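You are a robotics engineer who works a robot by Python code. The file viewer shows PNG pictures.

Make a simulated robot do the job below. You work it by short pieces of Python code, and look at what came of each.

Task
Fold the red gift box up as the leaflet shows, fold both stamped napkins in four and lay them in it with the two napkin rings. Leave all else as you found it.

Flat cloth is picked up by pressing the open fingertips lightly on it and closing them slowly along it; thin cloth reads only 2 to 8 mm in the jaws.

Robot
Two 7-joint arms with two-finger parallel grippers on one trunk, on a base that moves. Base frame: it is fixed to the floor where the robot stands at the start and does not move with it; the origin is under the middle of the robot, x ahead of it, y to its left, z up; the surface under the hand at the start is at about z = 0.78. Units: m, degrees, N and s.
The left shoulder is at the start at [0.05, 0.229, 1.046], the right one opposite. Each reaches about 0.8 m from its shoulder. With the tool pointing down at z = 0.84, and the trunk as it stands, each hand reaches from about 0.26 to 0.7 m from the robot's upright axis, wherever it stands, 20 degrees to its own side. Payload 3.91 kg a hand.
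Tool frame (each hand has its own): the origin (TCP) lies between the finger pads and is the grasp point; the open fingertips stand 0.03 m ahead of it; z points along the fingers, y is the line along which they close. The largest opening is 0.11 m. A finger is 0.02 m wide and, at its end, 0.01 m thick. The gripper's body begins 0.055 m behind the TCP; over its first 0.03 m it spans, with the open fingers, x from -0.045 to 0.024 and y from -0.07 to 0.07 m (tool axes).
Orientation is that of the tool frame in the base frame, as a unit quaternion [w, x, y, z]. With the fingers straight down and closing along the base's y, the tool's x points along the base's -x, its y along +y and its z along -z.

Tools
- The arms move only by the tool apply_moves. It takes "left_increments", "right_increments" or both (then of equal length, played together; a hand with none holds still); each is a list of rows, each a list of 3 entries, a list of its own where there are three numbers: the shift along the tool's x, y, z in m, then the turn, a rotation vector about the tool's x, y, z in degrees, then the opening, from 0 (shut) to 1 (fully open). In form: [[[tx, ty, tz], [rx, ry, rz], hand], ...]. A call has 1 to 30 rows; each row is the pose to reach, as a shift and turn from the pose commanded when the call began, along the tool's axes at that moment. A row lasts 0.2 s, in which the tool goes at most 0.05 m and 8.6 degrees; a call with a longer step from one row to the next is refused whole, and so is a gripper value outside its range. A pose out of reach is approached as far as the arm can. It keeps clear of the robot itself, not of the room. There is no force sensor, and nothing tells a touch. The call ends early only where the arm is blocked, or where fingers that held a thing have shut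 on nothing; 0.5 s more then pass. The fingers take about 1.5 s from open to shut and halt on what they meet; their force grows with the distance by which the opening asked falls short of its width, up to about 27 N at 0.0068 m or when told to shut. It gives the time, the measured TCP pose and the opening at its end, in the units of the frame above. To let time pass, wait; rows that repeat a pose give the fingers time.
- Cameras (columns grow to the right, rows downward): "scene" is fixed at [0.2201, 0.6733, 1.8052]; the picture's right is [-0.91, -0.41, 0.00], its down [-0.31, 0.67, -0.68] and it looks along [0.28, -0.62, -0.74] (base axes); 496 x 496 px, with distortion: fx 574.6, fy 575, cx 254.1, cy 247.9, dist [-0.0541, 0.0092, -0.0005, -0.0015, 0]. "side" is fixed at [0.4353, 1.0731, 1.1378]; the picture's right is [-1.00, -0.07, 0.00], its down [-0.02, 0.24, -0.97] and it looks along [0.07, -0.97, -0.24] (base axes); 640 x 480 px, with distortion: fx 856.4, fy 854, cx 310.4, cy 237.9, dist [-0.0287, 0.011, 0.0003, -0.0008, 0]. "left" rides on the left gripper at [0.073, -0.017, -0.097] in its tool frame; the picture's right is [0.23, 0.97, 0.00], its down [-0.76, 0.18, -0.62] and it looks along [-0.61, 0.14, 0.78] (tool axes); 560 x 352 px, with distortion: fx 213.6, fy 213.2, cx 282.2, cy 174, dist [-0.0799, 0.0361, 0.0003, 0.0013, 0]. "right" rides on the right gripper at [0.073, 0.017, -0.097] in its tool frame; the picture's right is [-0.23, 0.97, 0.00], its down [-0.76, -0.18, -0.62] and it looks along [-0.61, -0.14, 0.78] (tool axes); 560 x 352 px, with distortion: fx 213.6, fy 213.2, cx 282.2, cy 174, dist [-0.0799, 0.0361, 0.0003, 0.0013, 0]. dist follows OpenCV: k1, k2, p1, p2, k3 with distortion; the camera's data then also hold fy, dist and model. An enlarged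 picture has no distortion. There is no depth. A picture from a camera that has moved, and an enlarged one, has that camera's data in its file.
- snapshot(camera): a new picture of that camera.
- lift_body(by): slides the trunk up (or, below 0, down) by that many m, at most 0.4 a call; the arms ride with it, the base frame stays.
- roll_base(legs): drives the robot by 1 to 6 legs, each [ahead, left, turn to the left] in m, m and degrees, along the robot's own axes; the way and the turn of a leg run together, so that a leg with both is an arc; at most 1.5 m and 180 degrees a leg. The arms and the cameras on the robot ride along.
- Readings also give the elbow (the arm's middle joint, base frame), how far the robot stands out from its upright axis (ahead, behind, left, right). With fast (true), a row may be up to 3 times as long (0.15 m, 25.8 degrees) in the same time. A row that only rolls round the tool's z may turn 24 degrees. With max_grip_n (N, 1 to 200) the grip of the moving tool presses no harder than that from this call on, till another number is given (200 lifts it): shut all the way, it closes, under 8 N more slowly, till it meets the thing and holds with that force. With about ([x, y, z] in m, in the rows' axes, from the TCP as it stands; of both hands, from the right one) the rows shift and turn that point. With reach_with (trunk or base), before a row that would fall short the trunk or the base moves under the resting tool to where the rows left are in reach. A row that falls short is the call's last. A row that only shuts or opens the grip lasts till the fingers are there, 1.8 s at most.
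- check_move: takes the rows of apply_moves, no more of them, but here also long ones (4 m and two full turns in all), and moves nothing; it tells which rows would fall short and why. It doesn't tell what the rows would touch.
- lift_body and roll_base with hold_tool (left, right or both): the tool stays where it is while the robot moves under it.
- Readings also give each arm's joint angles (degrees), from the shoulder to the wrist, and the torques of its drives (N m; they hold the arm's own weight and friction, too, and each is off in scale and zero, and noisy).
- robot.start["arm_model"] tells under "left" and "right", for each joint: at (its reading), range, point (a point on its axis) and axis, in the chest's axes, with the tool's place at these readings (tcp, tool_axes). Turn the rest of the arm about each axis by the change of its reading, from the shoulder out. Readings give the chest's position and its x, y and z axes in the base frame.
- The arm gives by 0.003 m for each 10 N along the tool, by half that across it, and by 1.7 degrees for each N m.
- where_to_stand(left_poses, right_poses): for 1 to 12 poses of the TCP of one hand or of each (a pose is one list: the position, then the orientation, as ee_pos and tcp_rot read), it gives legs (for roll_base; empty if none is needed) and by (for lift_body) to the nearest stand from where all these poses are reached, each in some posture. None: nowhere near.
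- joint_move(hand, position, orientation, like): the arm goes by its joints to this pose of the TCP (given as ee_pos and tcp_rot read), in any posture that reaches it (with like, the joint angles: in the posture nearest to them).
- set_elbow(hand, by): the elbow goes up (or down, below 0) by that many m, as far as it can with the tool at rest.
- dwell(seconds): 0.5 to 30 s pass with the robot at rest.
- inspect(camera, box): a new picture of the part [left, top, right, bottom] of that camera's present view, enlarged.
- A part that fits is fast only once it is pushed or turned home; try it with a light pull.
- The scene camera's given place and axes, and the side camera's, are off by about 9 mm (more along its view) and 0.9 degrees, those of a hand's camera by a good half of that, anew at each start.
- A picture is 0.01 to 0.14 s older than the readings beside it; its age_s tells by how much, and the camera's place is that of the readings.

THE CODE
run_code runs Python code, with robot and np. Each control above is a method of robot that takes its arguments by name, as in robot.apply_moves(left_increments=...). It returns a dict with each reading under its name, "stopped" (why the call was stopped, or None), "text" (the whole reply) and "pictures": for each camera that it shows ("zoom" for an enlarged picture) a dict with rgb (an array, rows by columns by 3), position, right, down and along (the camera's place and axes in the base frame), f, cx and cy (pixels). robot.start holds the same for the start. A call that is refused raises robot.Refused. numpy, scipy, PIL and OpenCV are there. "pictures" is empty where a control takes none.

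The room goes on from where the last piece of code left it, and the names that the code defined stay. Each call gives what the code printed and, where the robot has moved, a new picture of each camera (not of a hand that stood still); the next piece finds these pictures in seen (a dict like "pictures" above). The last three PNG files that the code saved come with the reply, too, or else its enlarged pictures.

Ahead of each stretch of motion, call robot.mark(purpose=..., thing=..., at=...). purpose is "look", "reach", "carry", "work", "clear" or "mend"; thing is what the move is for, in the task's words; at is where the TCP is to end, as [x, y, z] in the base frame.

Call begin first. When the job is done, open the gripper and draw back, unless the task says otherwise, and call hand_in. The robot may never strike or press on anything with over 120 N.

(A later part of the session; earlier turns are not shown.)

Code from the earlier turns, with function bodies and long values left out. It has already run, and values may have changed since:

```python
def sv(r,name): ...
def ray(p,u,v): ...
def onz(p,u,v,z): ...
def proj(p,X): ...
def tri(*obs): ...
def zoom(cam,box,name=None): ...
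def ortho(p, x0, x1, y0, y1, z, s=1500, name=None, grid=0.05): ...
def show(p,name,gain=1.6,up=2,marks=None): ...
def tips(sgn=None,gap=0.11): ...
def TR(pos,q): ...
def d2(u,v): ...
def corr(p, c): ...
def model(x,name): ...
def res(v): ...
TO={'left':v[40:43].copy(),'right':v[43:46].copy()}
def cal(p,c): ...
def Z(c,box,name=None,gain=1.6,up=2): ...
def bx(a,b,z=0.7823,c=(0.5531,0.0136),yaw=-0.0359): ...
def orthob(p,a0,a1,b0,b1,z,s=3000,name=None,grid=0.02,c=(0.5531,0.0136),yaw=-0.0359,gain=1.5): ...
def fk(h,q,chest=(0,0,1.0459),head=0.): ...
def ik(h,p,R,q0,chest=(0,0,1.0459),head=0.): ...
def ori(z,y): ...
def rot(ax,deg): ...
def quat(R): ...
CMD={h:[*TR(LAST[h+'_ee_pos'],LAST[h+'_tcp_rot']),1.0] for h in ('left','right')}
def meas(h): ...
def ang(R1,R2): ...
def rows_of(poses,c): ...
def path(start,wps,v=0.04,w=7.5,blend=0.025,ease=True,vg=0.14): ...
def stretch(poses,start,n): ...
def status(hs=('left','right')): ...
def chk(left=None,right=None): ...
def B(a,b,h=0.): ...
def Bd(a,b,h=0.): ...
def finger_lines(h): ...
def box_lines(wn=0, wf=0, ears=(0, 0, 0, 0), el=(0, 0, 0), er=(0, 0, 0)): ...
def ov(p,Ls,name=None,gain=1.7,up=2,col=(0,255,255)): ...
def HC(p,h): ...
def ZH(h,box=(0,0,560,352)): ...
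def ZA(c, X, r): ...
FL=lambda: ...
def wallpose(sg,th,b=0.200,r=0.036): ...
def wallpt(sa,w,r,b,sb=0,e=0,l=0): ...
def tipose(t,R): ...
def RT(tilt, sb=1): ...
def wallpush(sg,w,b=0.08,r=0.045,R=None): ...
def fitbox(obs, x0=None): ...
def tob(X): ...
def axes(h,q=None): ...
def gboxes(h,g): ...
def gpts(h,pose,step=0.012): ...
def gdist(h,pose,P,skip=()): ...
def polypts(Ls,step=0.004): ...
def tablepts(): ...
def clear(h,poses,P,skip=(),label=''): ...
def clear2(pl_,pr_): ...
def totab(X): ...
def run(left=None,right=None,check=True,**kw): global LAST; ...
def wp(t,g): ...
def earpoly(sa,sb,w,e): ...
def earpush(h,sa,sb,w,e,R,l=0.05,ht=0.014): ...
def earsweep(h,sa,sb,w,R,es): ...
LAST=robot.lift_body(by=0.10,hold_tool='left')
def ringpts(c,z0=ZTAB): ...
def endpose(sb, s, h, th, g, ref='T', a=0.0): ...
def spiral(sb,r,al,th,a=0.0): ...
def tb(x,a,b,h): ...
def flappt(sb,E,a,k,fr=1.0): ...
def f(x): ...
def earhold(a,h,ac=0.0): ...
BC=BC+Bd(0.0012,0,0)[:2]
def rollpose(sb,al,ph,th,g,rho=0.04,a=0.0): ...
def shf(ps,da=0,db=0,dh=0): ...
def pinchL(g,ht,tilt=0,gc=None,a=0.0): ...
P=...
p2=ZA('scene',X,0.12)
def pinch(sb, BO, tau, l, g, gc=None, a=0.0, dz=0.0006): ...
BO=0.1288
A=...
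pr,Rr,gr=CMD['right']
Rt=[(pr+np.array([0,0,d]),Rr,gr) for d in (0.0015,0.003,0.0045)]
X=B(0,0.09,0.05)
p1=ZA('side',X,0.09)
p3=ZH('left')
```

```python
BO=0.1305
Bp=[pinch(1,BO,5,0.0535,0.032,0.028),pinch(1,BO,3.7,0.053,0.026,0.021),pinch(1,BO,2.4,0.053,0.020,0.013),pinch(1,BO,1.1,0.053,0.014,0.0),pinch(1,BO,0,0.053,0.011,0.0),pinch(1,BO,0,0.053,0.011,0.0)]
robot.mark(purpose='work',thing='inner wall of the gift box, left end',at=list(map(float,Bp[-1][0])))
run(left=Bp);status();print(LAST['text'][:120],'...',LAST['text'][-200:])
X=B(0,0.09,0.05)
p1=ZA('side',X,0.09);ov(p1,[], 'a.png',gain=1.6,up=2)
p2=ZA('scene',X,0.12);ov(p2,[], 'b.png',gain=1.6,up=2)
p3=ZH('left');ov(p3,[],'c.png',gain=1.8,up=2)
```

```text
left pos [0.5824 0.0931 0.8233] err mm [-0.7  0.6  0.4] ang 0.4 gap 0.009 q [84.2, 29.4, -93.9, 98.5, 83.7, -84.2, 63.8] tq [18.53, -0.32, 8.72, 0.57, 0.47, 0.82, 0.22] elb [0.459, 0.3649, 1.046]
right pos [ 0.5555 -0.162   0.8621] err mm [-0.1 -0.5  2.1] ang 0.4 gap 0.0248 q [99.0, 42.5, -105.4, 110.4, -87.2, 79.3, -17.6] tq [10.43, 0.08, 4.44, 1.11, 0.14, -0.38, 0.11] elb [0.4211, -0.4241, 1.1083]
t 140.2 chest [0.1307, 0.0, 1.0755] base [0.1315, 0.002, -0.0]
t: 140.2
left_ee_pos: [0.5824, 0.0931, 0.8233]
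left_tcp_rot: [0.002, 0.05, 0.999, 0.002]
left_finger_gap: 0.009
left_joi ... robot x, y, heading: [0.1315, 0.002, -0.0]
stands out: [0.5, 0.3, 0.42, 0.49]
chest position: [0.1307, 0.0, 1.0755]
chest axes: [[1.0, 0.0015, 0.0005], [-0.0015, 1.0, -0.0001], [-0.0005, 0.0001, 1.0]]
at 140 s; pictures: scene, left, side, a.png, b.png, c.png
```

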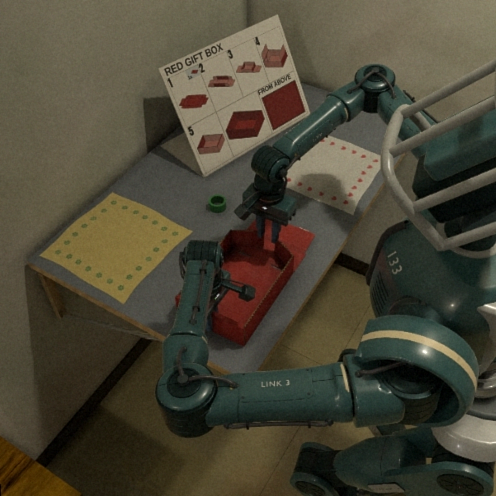

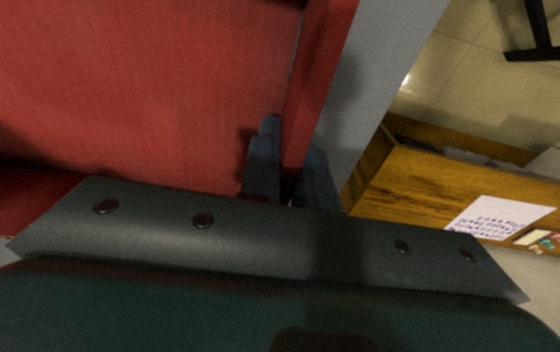

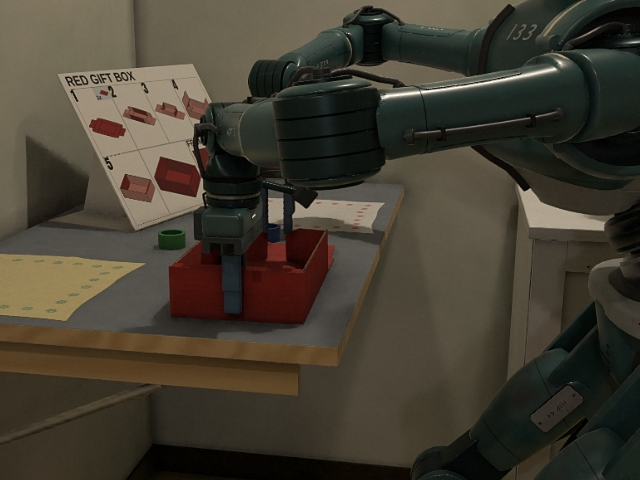

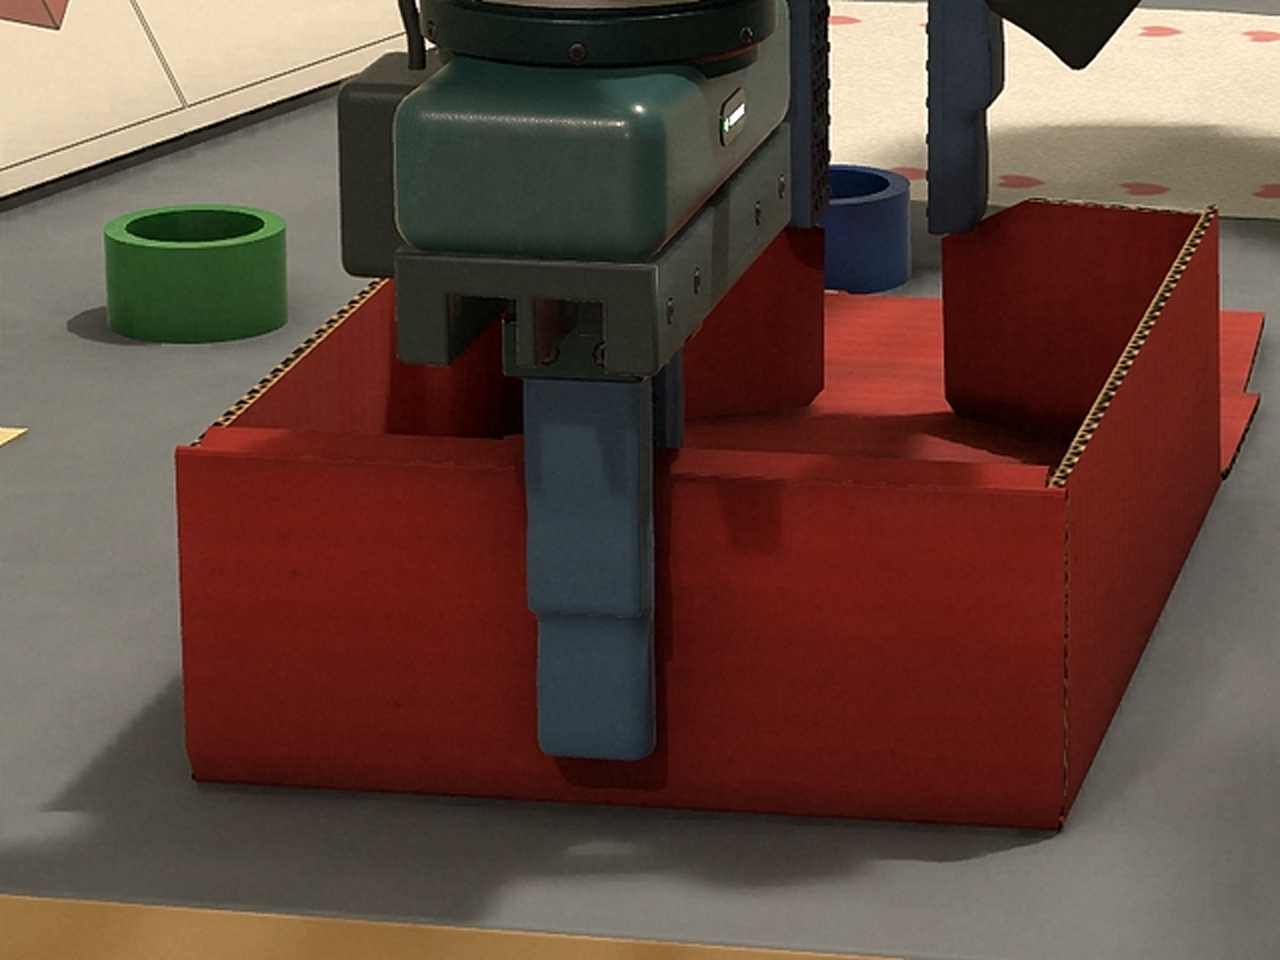

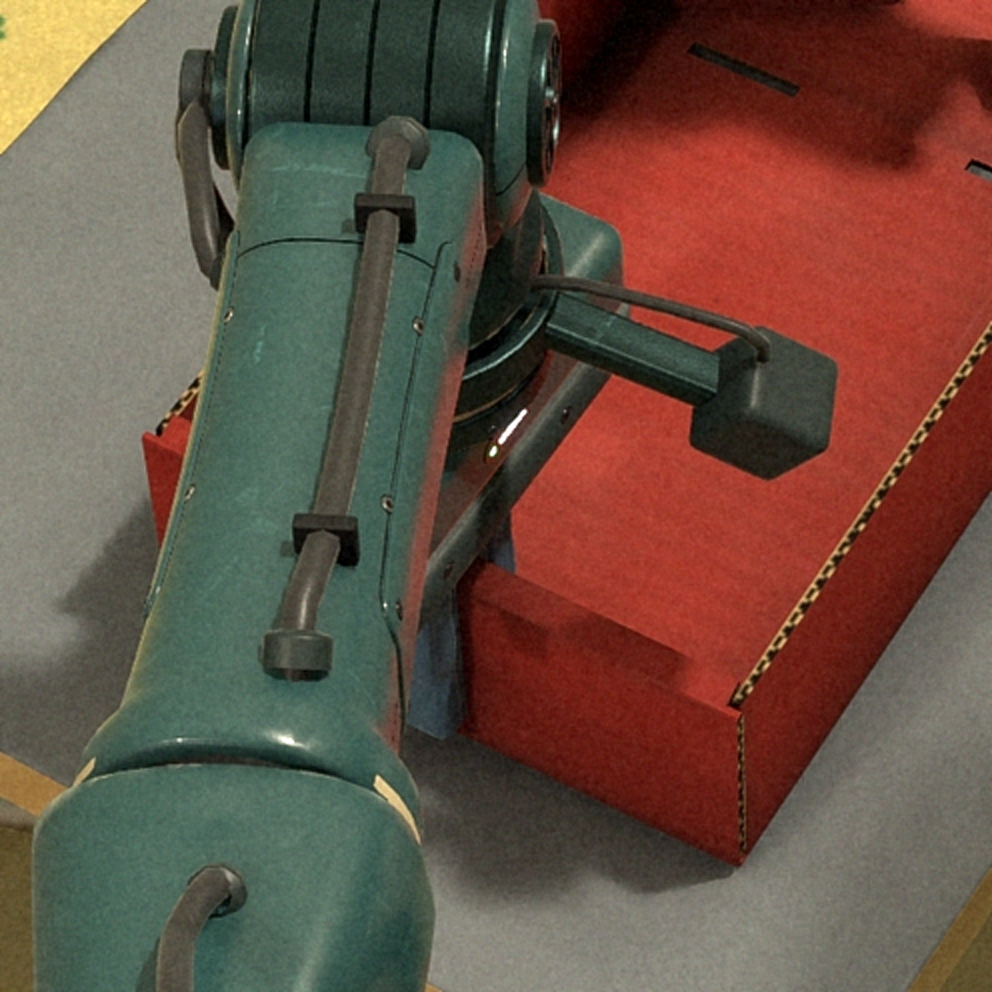

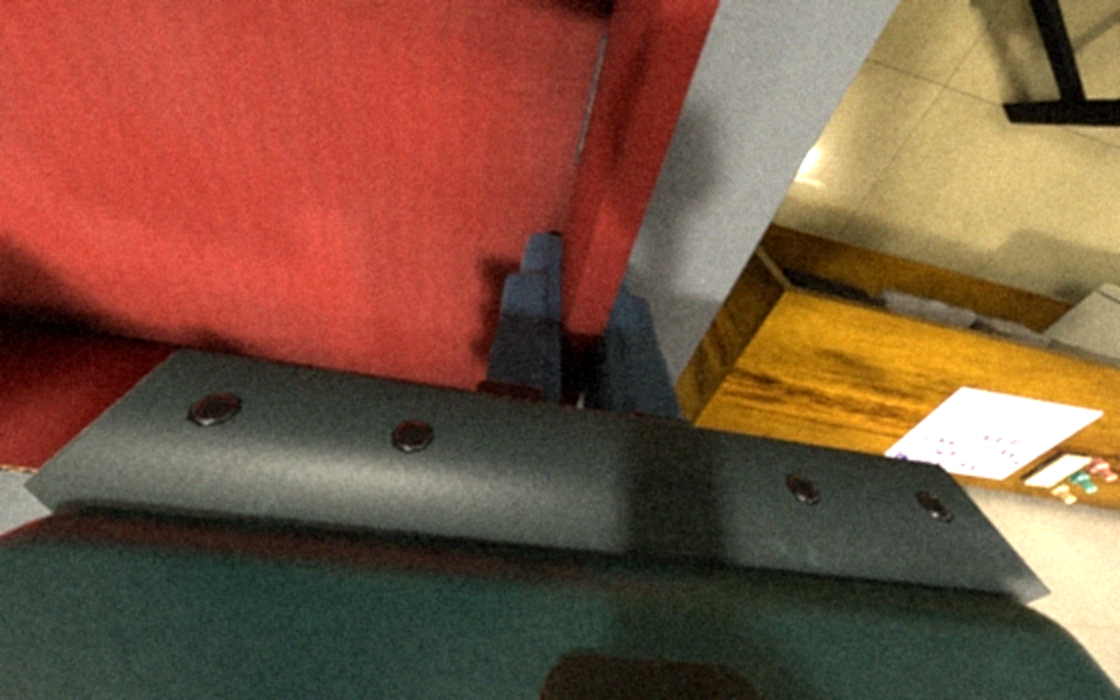

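```python
pz=ZH('left',(250,0,390,88));ov(pz,[],'a.png',gain=2.4,up=2)
p0,R0,_=CMD['left']
P=[(p0+np.array([0,0,-d]),R0,0.0) for d in (0.001,0.004,0.008,0.011,0.013,0.013)]
robot.mark(purpose='work',thing='inner wall of the gift box, left end',at=list(map(float,P[-1][0])))
run(left=P,max_grip_n=8);status();print(LAST['text'][:60],'...',LAST['text'][-200:]);print([k for k in LAST.keys()])
X=B(0,0.09,0.05)
p1=ZA('side',X,0.09);ov(p1,[], 'b.png',gain=1.6,up=2)
pz=ZH('left',(250,0,390,88));ov(pz,[],'c.png',gain=2.4,up=2)
```

```text
left pos [0.5833 0.0925 0.8153] err mm [ 0.2 -0.   5.4] ang 0.5 gap 0.0097 q [83.3, 29.2, -94.2, 97.9, 82.8, -83.5, 63.6] tq [13.35, -1.0, 4.71, 0.71, 0.19, 0.71, -0.08] elb [0.4589, 0.3631, 1.041]
right pos [ 0.5553 -0.1619  0.8622] err mm [-0.3 -0.4  2.2] ang 0.4 gap 0.0252 q [99.0, 42.5, -105.4, 110.3, -87.2, 79.3, -17.6] tq [10.26, 0.22, 4.3, 1.18, 0.18, -0.3, 0.11] elb [0.4211, -0.4241, 1.1083]
t 141.6 chest [0.1302, 0.0, 1.0756] base [0.1315, 0.002, -0.0]
t: 141.6
left_ee_pos: [0.5833, 0.0925, 0.8153]
left_tcp_rot: ... robot x, y, heading: [0.1315, 0.002, -0.0]
stands out: [0.5, 0.3, 0.42, 0.49]
chest position: [0.1302, 0.0, 1.0756]
chest axes: [[1.0, 0.0014, 0.0011], [-0.0014, 1.0, -0.0001], [-0.0011, 0.0001, 1.0]]
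['stopped', 'text', 't', 'left_ee_pos', 'left_tcp_rot', 'left_finger_gap', 'left_joint angles', 'left_joint torques', 'left_elbow', 'right_ee_pos', 'right_tcp_rot', 'right_finger_gap', 'right_joint angles', 'right_joint torques', 'right_elbow', "left joints allow a turn about the tool's z of", 'trunk travel left (down, up)', 'robot x, y, heading', 'stands out', 'chest position', 'chest axes', 'pictures']
at 142 s; pictures: scene, left, side, a.png, b.png, c.png
```

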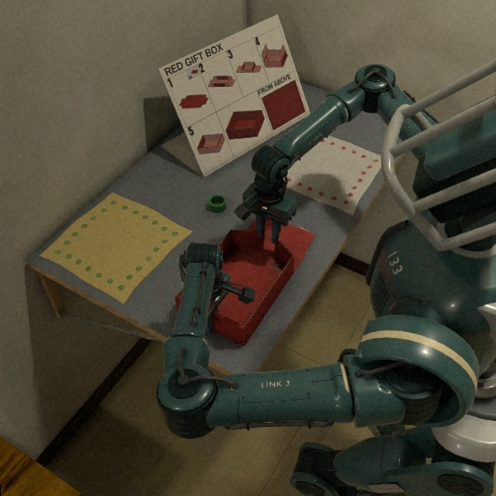

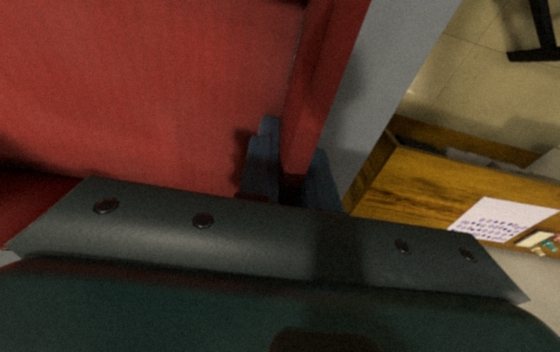

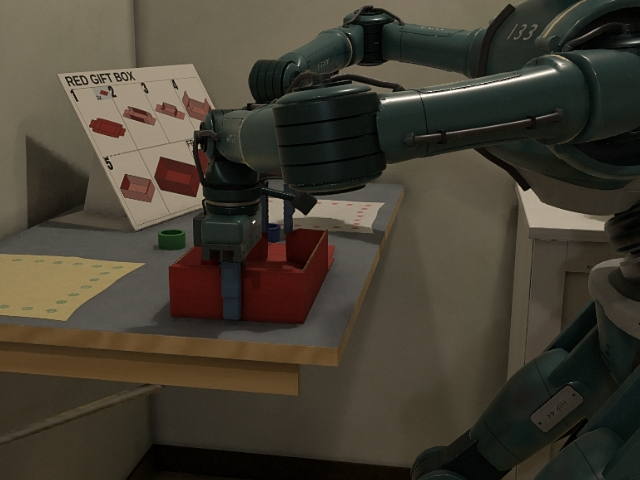

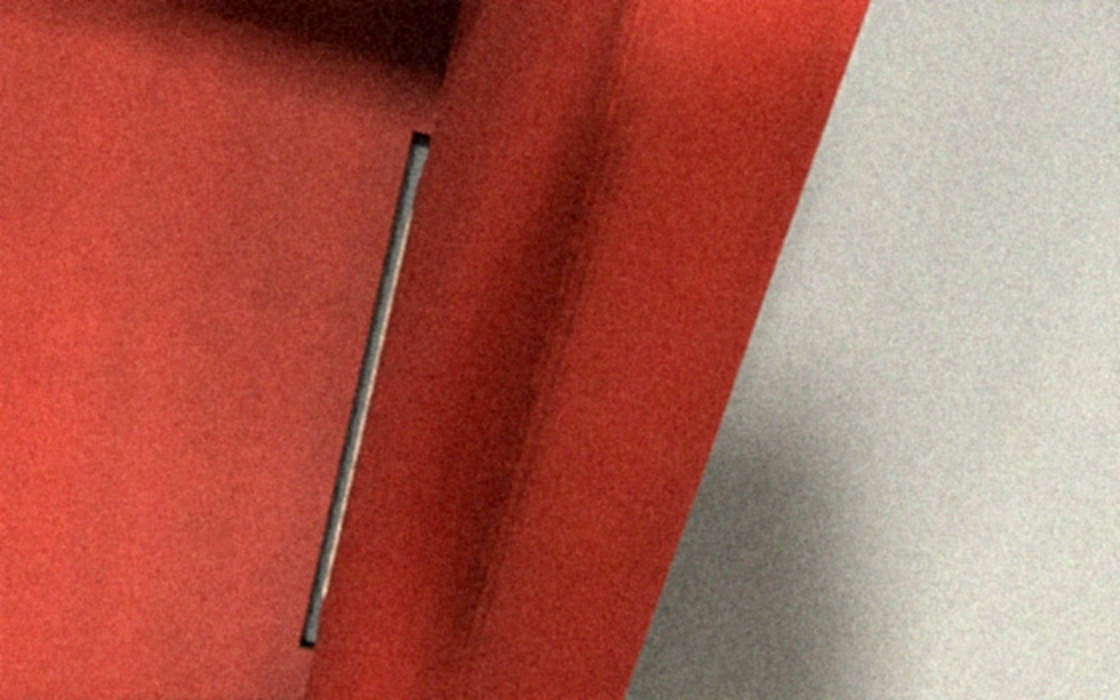

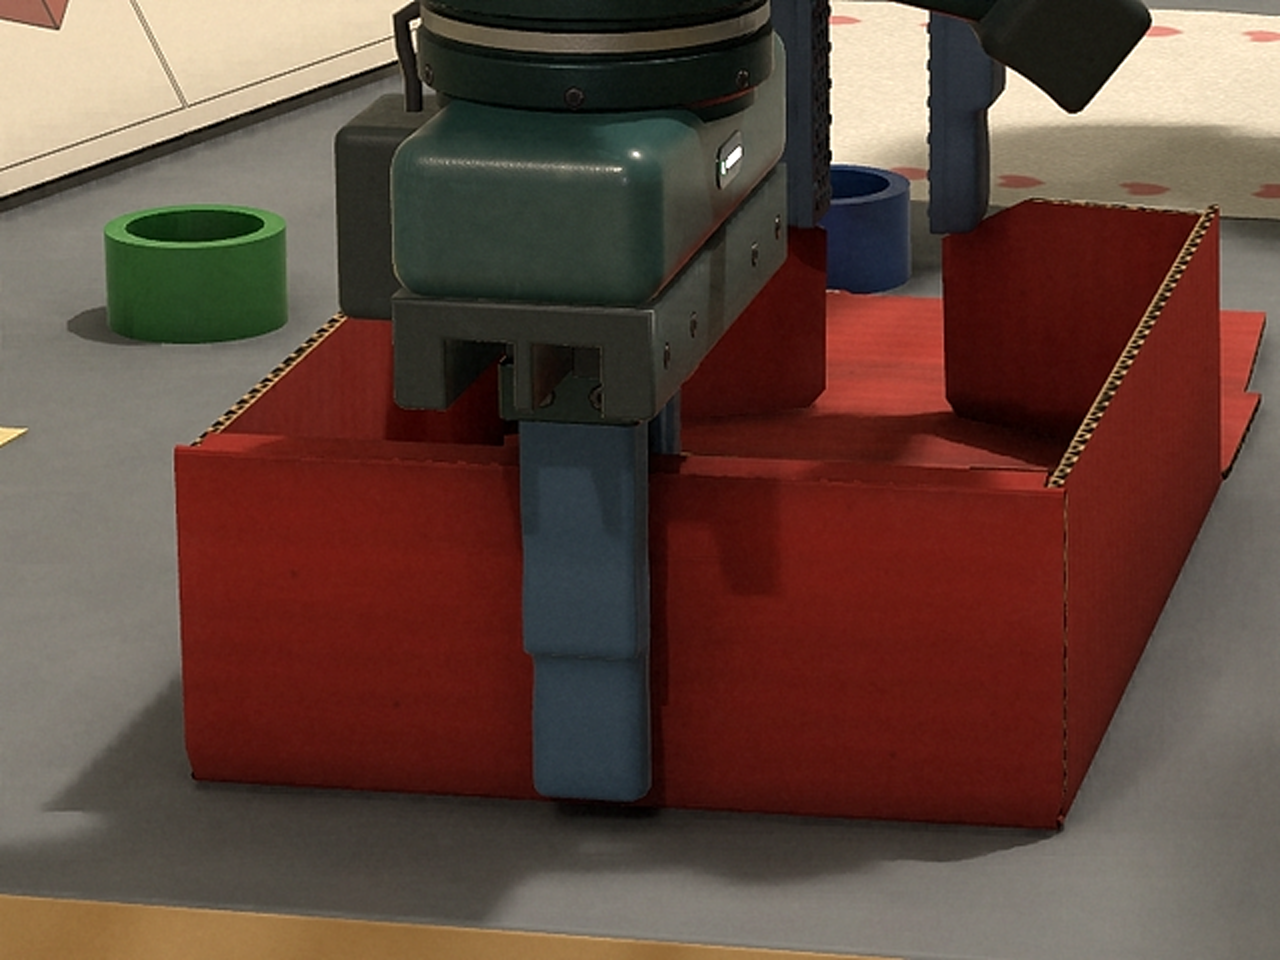

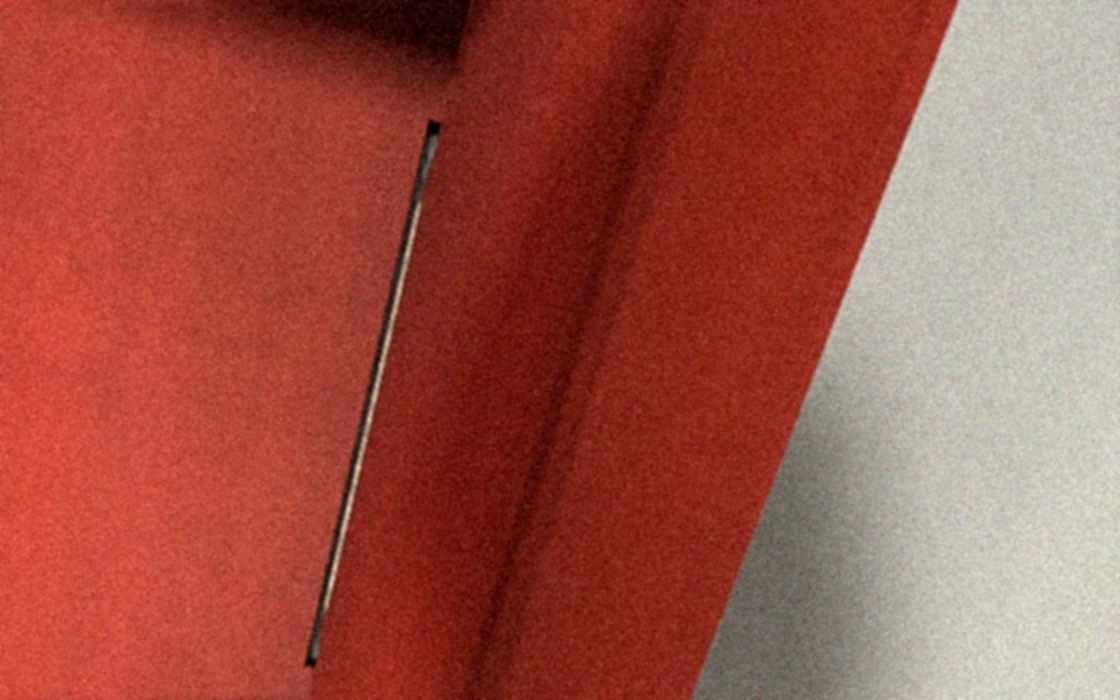

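```python
pm=meas('left')[0];p0,R0,_=CMD['left'];pc=np.array([p0[0],p0[1],pm[2]])
g=0.0145/0.11
P=[(pc+np.array([0,0,-0.003]),R0,g),(pc+np.array([0,0,-0.001]),R0,g),(pc+np.array([0,0,0.004]),R0,g),(pc+np.array([0,0,0.012]),R0,g),(pc+np.array([0,0,0.018]),R0,g)]
robot.mark(purpose='work',thing='inner wall of the gift box, left end',at=list(map(float,P[-1][0])))
run(left=P,max_grip_n=200);status()
X=B(0,0.09,0.05)
p1=ZA('side',X,0.09);ov(p1,[], 'b.png',gain=1.6,up=2)
pz=ZH('left',(250,0,390,88));ov(pz,[],'c.png',gain=2.4,up=2)
```

```text
left pos [0.5817 0.0923 0.8332] err mm [-1.4 -0.2 -0.1] ang 0.2 gap 0.0148 q [84.7, 29.6, -92.7, 98.8, 84.7, -85.4, 63.6] tq [19.77, 0.08, 7.74, 0.59, 0.08, -0.05, 0.1] elb [0.459, 0.3652, 1.0491]
right pos [ 0.5553 -0.1617  0.8614] err mm [-0.3 -0.2  1.4] ang 0.4 gap 0.022 q [98.9, 42.5, -105.4, 110.3, -87.1, 79.2, -17.6] tq [11.09, 0.57, 4.85, 0.91, 0.01, -0.14, 0.13] elb [0.4211, -0.4241, 1.1083]
t 143.0 chest [0.1308, -0.0001, 1.0758] base [0.1315, 0.002, -0.0]
at 143 s; pictures: scene, right, left, side, b.png, c.png
```

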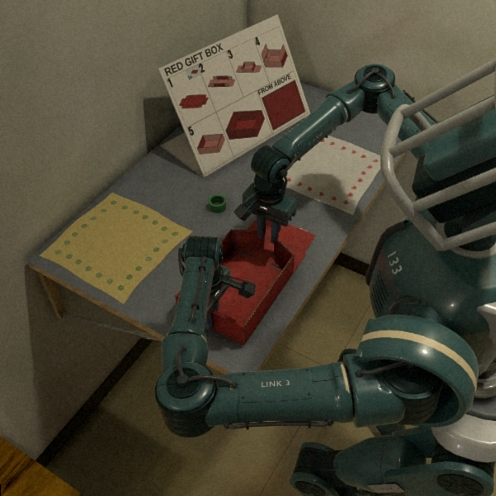

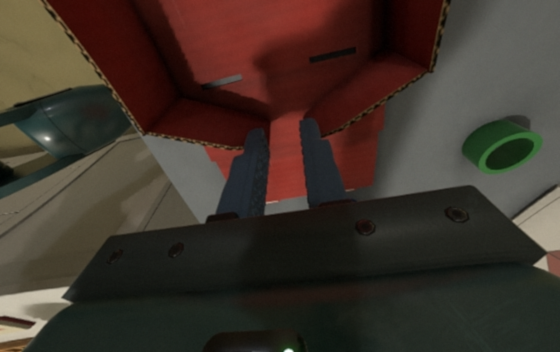

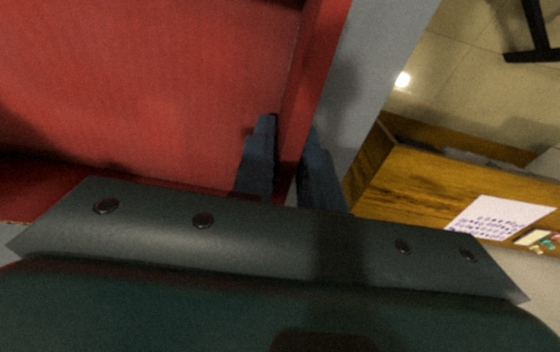

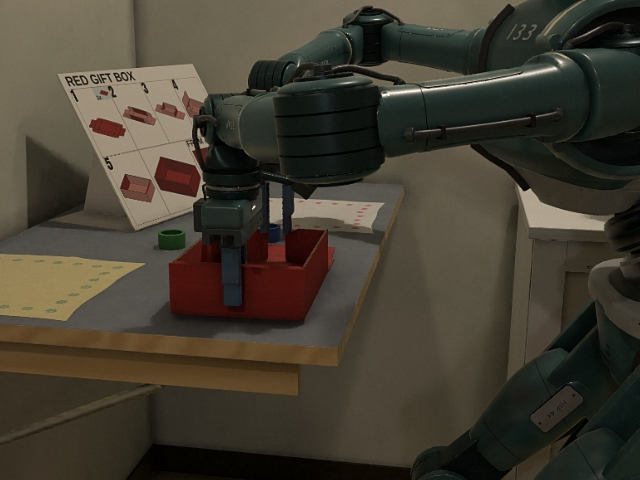

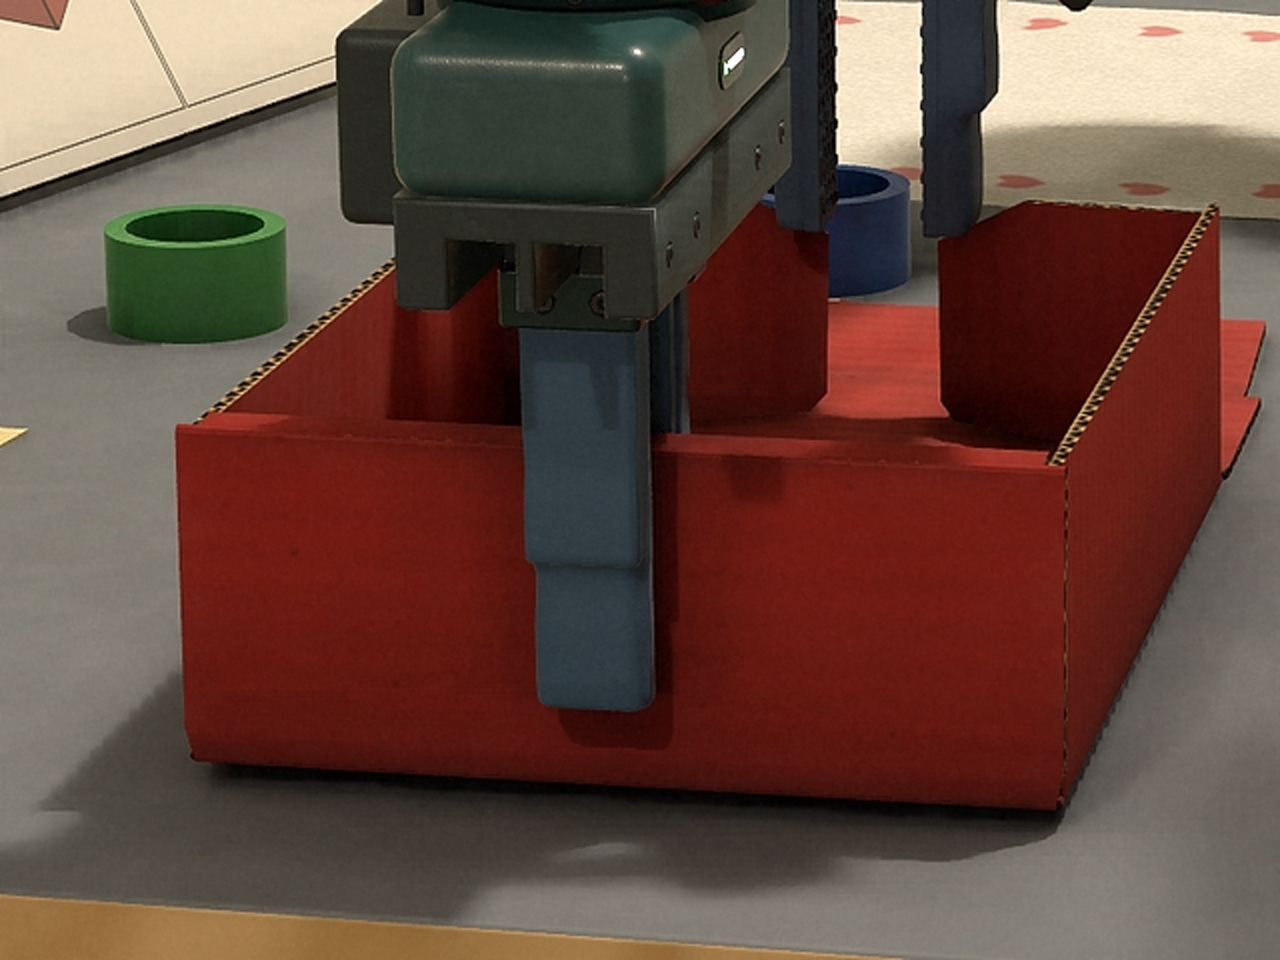

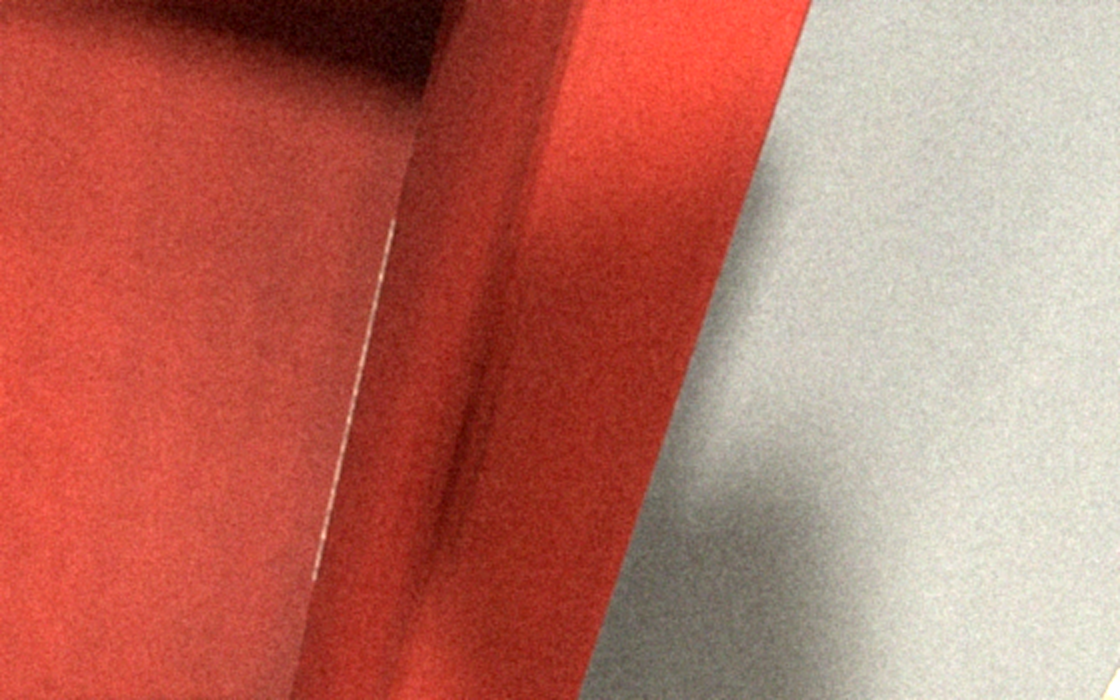

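```python
p0,R0,_=CMD['left']
P=[(p0+np.array([0,0,-d]),R0,0.0) for d in (0.002,0.004,0.008,0.013,0.018,0.022,0.025,0.025)]
robot.mark(purpose='work',thing='inner wall of the gift box, left end',at=list(map(float,P[-1][0])))
try: run(left=P)
finally: status();print([k for k in LAST.keys() if k not in K0] if 'K0' in globals() else '')
K0=set(LAST.keys());print(LAST['text'][-150:])
X=B(0,0.09,0.05)
p1=ZA('side',X,0.09);ov(p1,[], 'b.png',gain=1.6,up=2)
pz=ZH('left',(250,0,390,88));ov(pz,[],'c.png',gain=2.4,up=2)
```

```text
left pos [0.5834 0.0928 0.825 ] err mm [ 0.3  0.3 16.7] ang 0.9 gap 0.0094 q [84.3, 29.3, -94.1, 98.3, 83.3, -83.9, 63.8] tq [1.4, -1.44, -2.43, -0.23, 0.14, 1.94, 0.02] elb [0.4591, 0.3638, 1.0481]
right pos [ 0.5544 -0.1617  0.8617] err mm [-1.2 -0.2  1.7] ang 0.4 gap 0.022 q [98.7, 42.4, -105.6, 110.3, -87.4, 79.0, -17.5] tq [11.07, 0.23, 4.6, 1.52, 0.44, 0.08, 0.07] elb [0.4209, -0.423, 1.108]
t 144.7 chest [0.1287, 0.0003, 1.0769] base [0.1315, 0.002, -0.0]

: [0.5, 0.3, 0.42, 0.49]
chest position: [0.1287, 0.0003, 1.0769]
chest axes: [[1.0, 0.0015, 0.0028], [-0.0015, 1.0, -0.0001], [-0.0028, 0.0001, 1.0]]
at 145 s; pictures: scene, left, side, b.png, c.png
```

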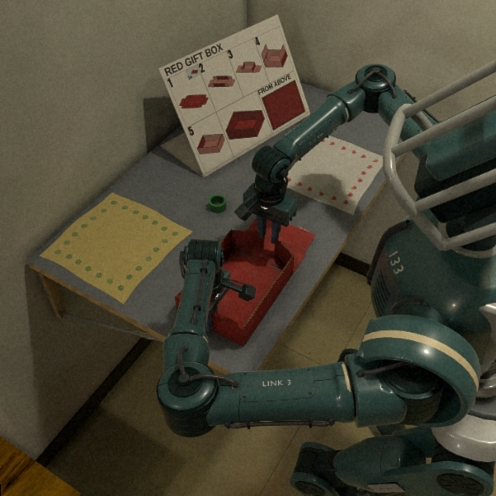

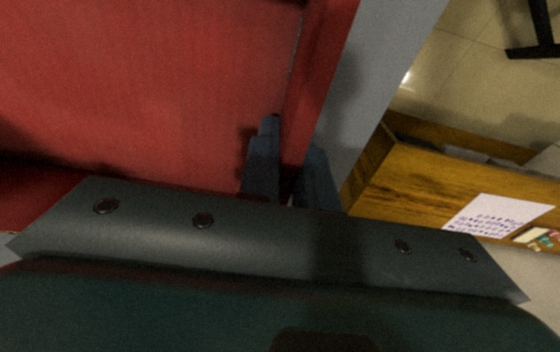

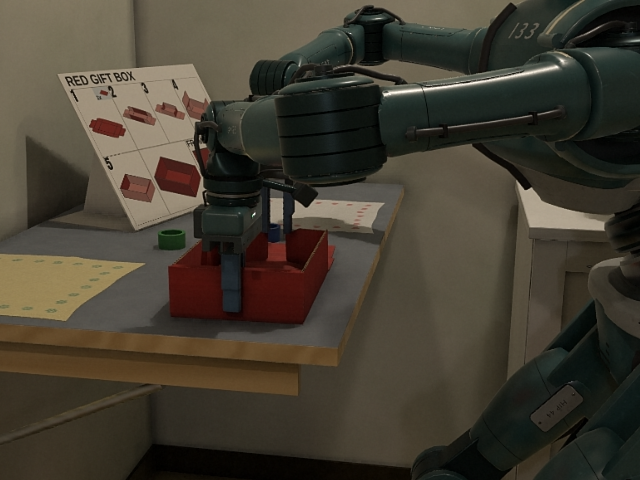

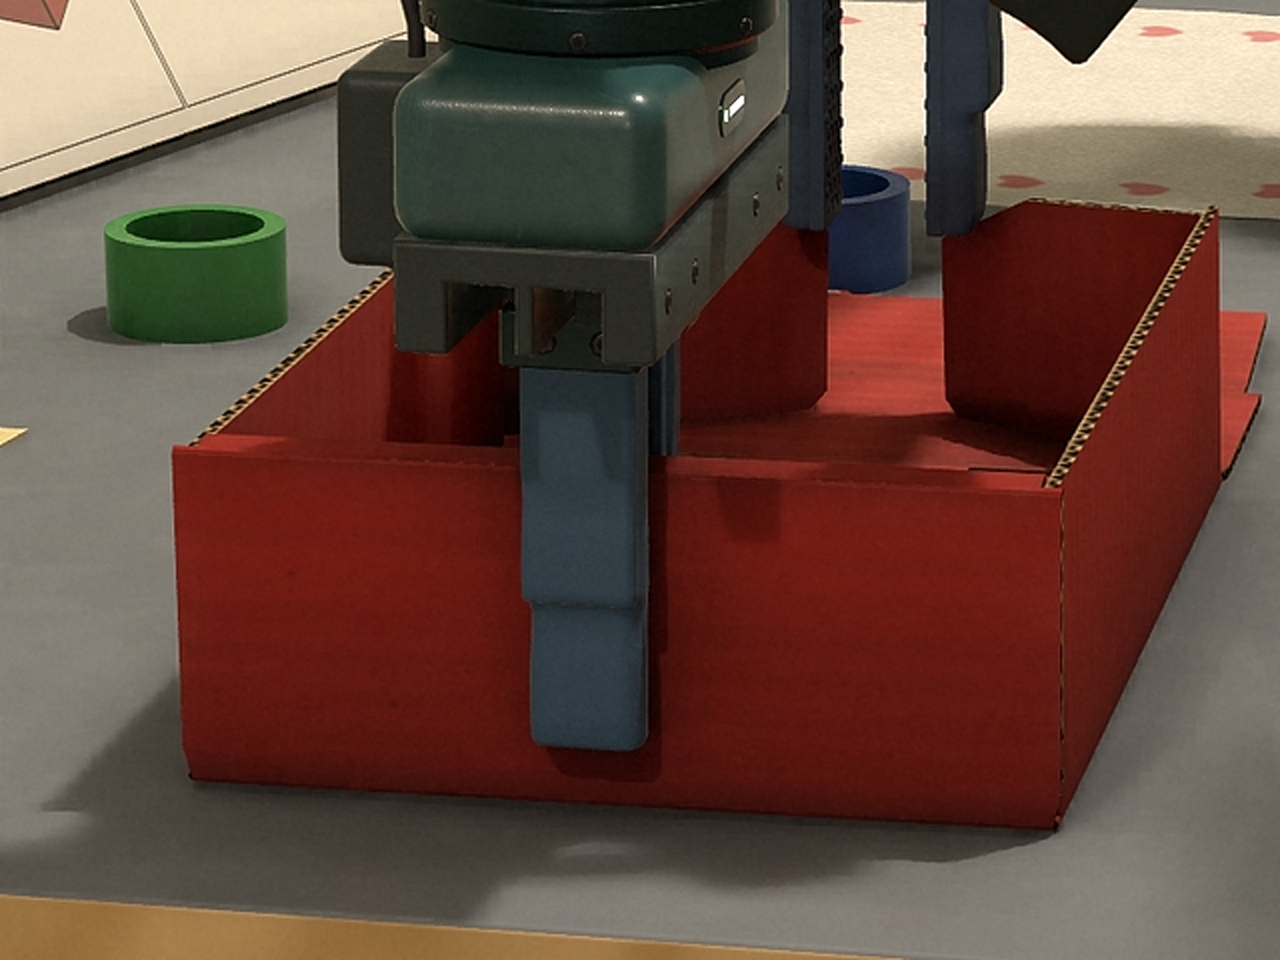

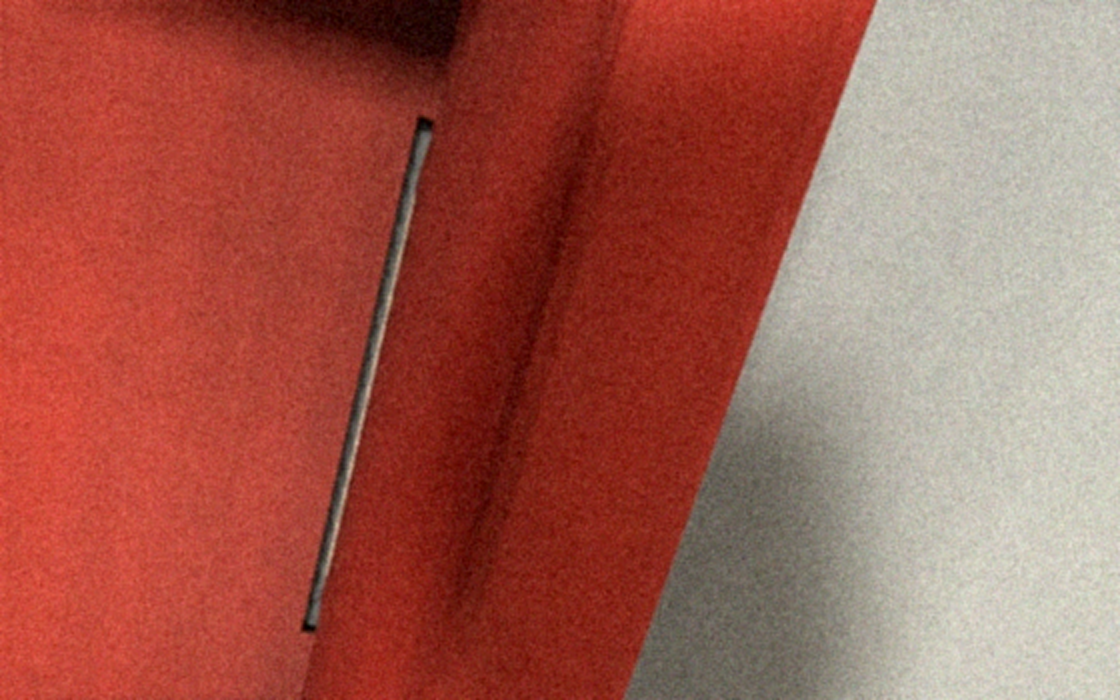

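```python
p1=ZA('side',B(-0.07,0.125,0.055),0.025);ov(p1,[], 'a.png',gain=2.0,up=2)
p2=ZA('scene',B(-0.07,0.125,0.055),0.035);ov(p2,[], 'b.png',gain=2.0,up=2)
p4=Z('scene',(220,70,310,160));ov(p4,[], 'c.png',gain=1.7,up=2)
```

```text
at 145 s; pictures: a.png, b.png, c.png
```

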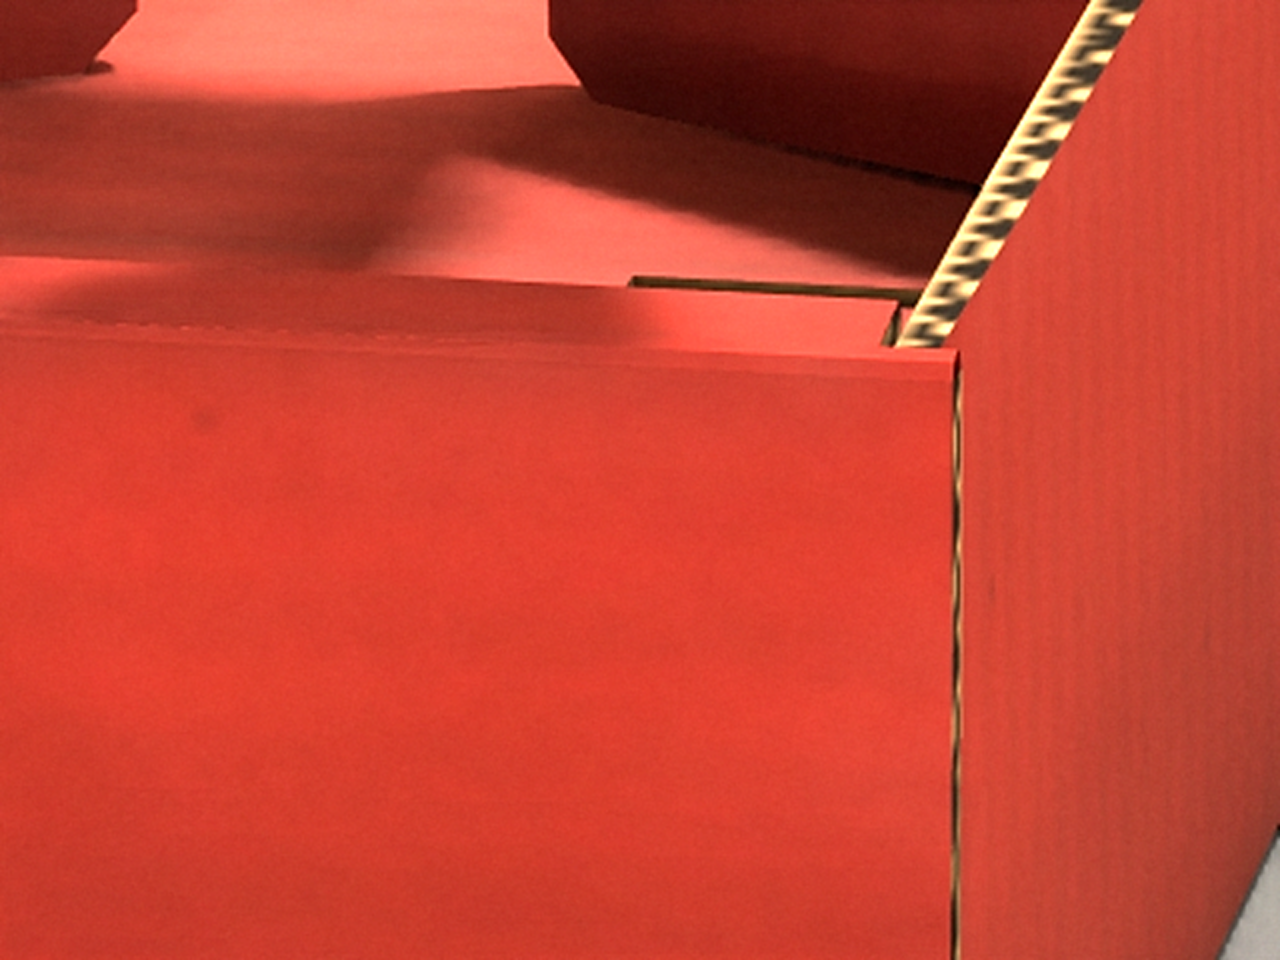

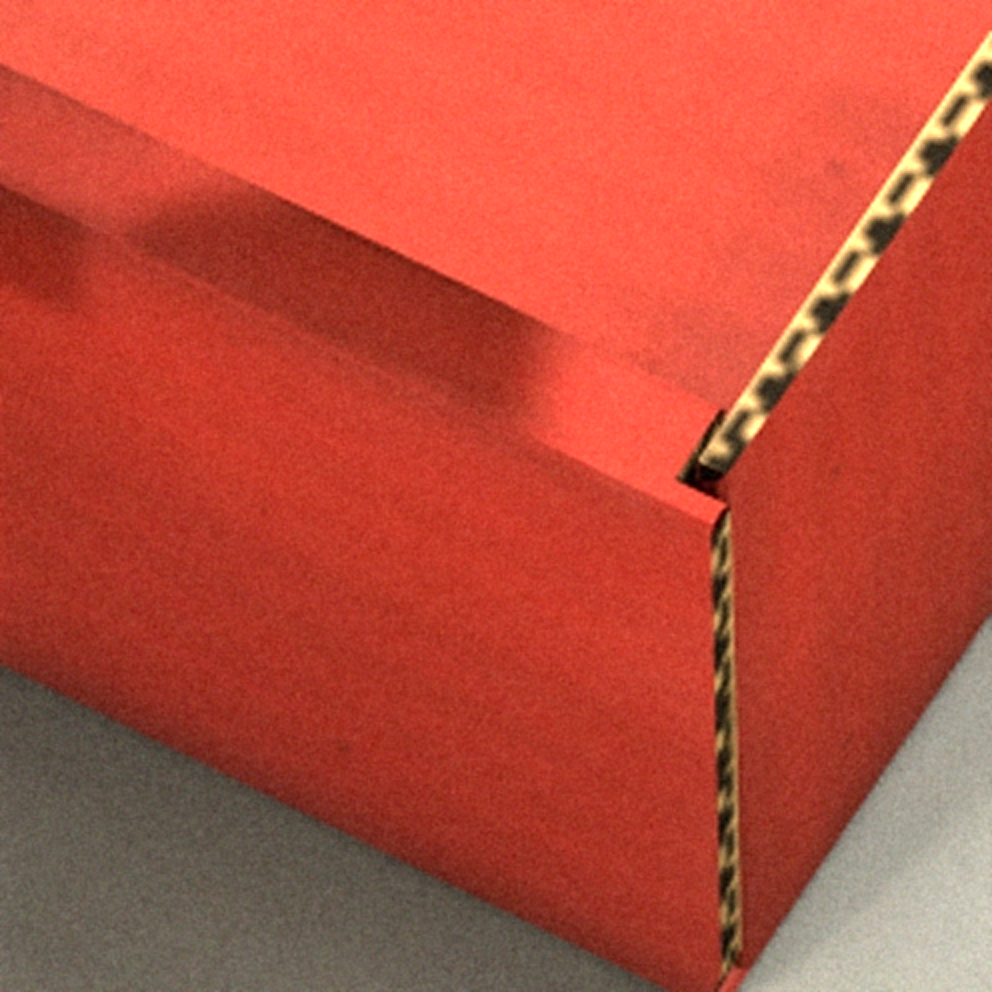

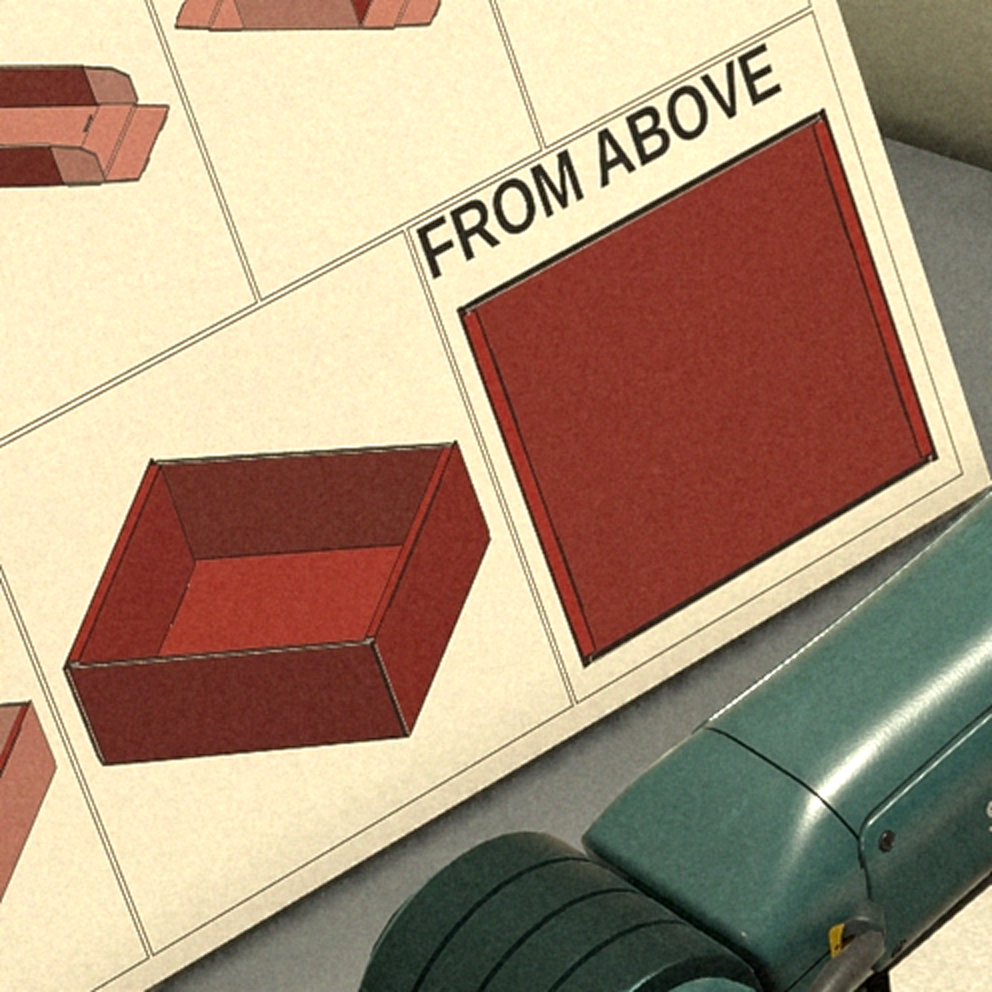

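```python
BC0=BC.copy();BC=BC+Bd(0,0.013,0)[:2]
print(BC)
Ls=box_lines(91,91,(90,90,65,65),(90,88,92),(0,0,0))
ps=ZA('scene',B(0,-0.06,0.02),0.21);ov(ps,Ls,'a.png',gain=1.7,up=2)
pr_=ZH('right');ov(pr_,Ls,'b.png',gain=1.8,up=2)
pd=ZA('side',B(0,0,0.04),0.10);ov(pd,Ls,'c.png',gain=1.7,up=2)
print(tob(np.array([0.584,-0.3055,0.78])))
```

```text
[ 0.5716 -0.0189]
[ 0.0418 -0.2838 -0.0023]
at 145 s; pictures: a.png, b.png, c.png
```

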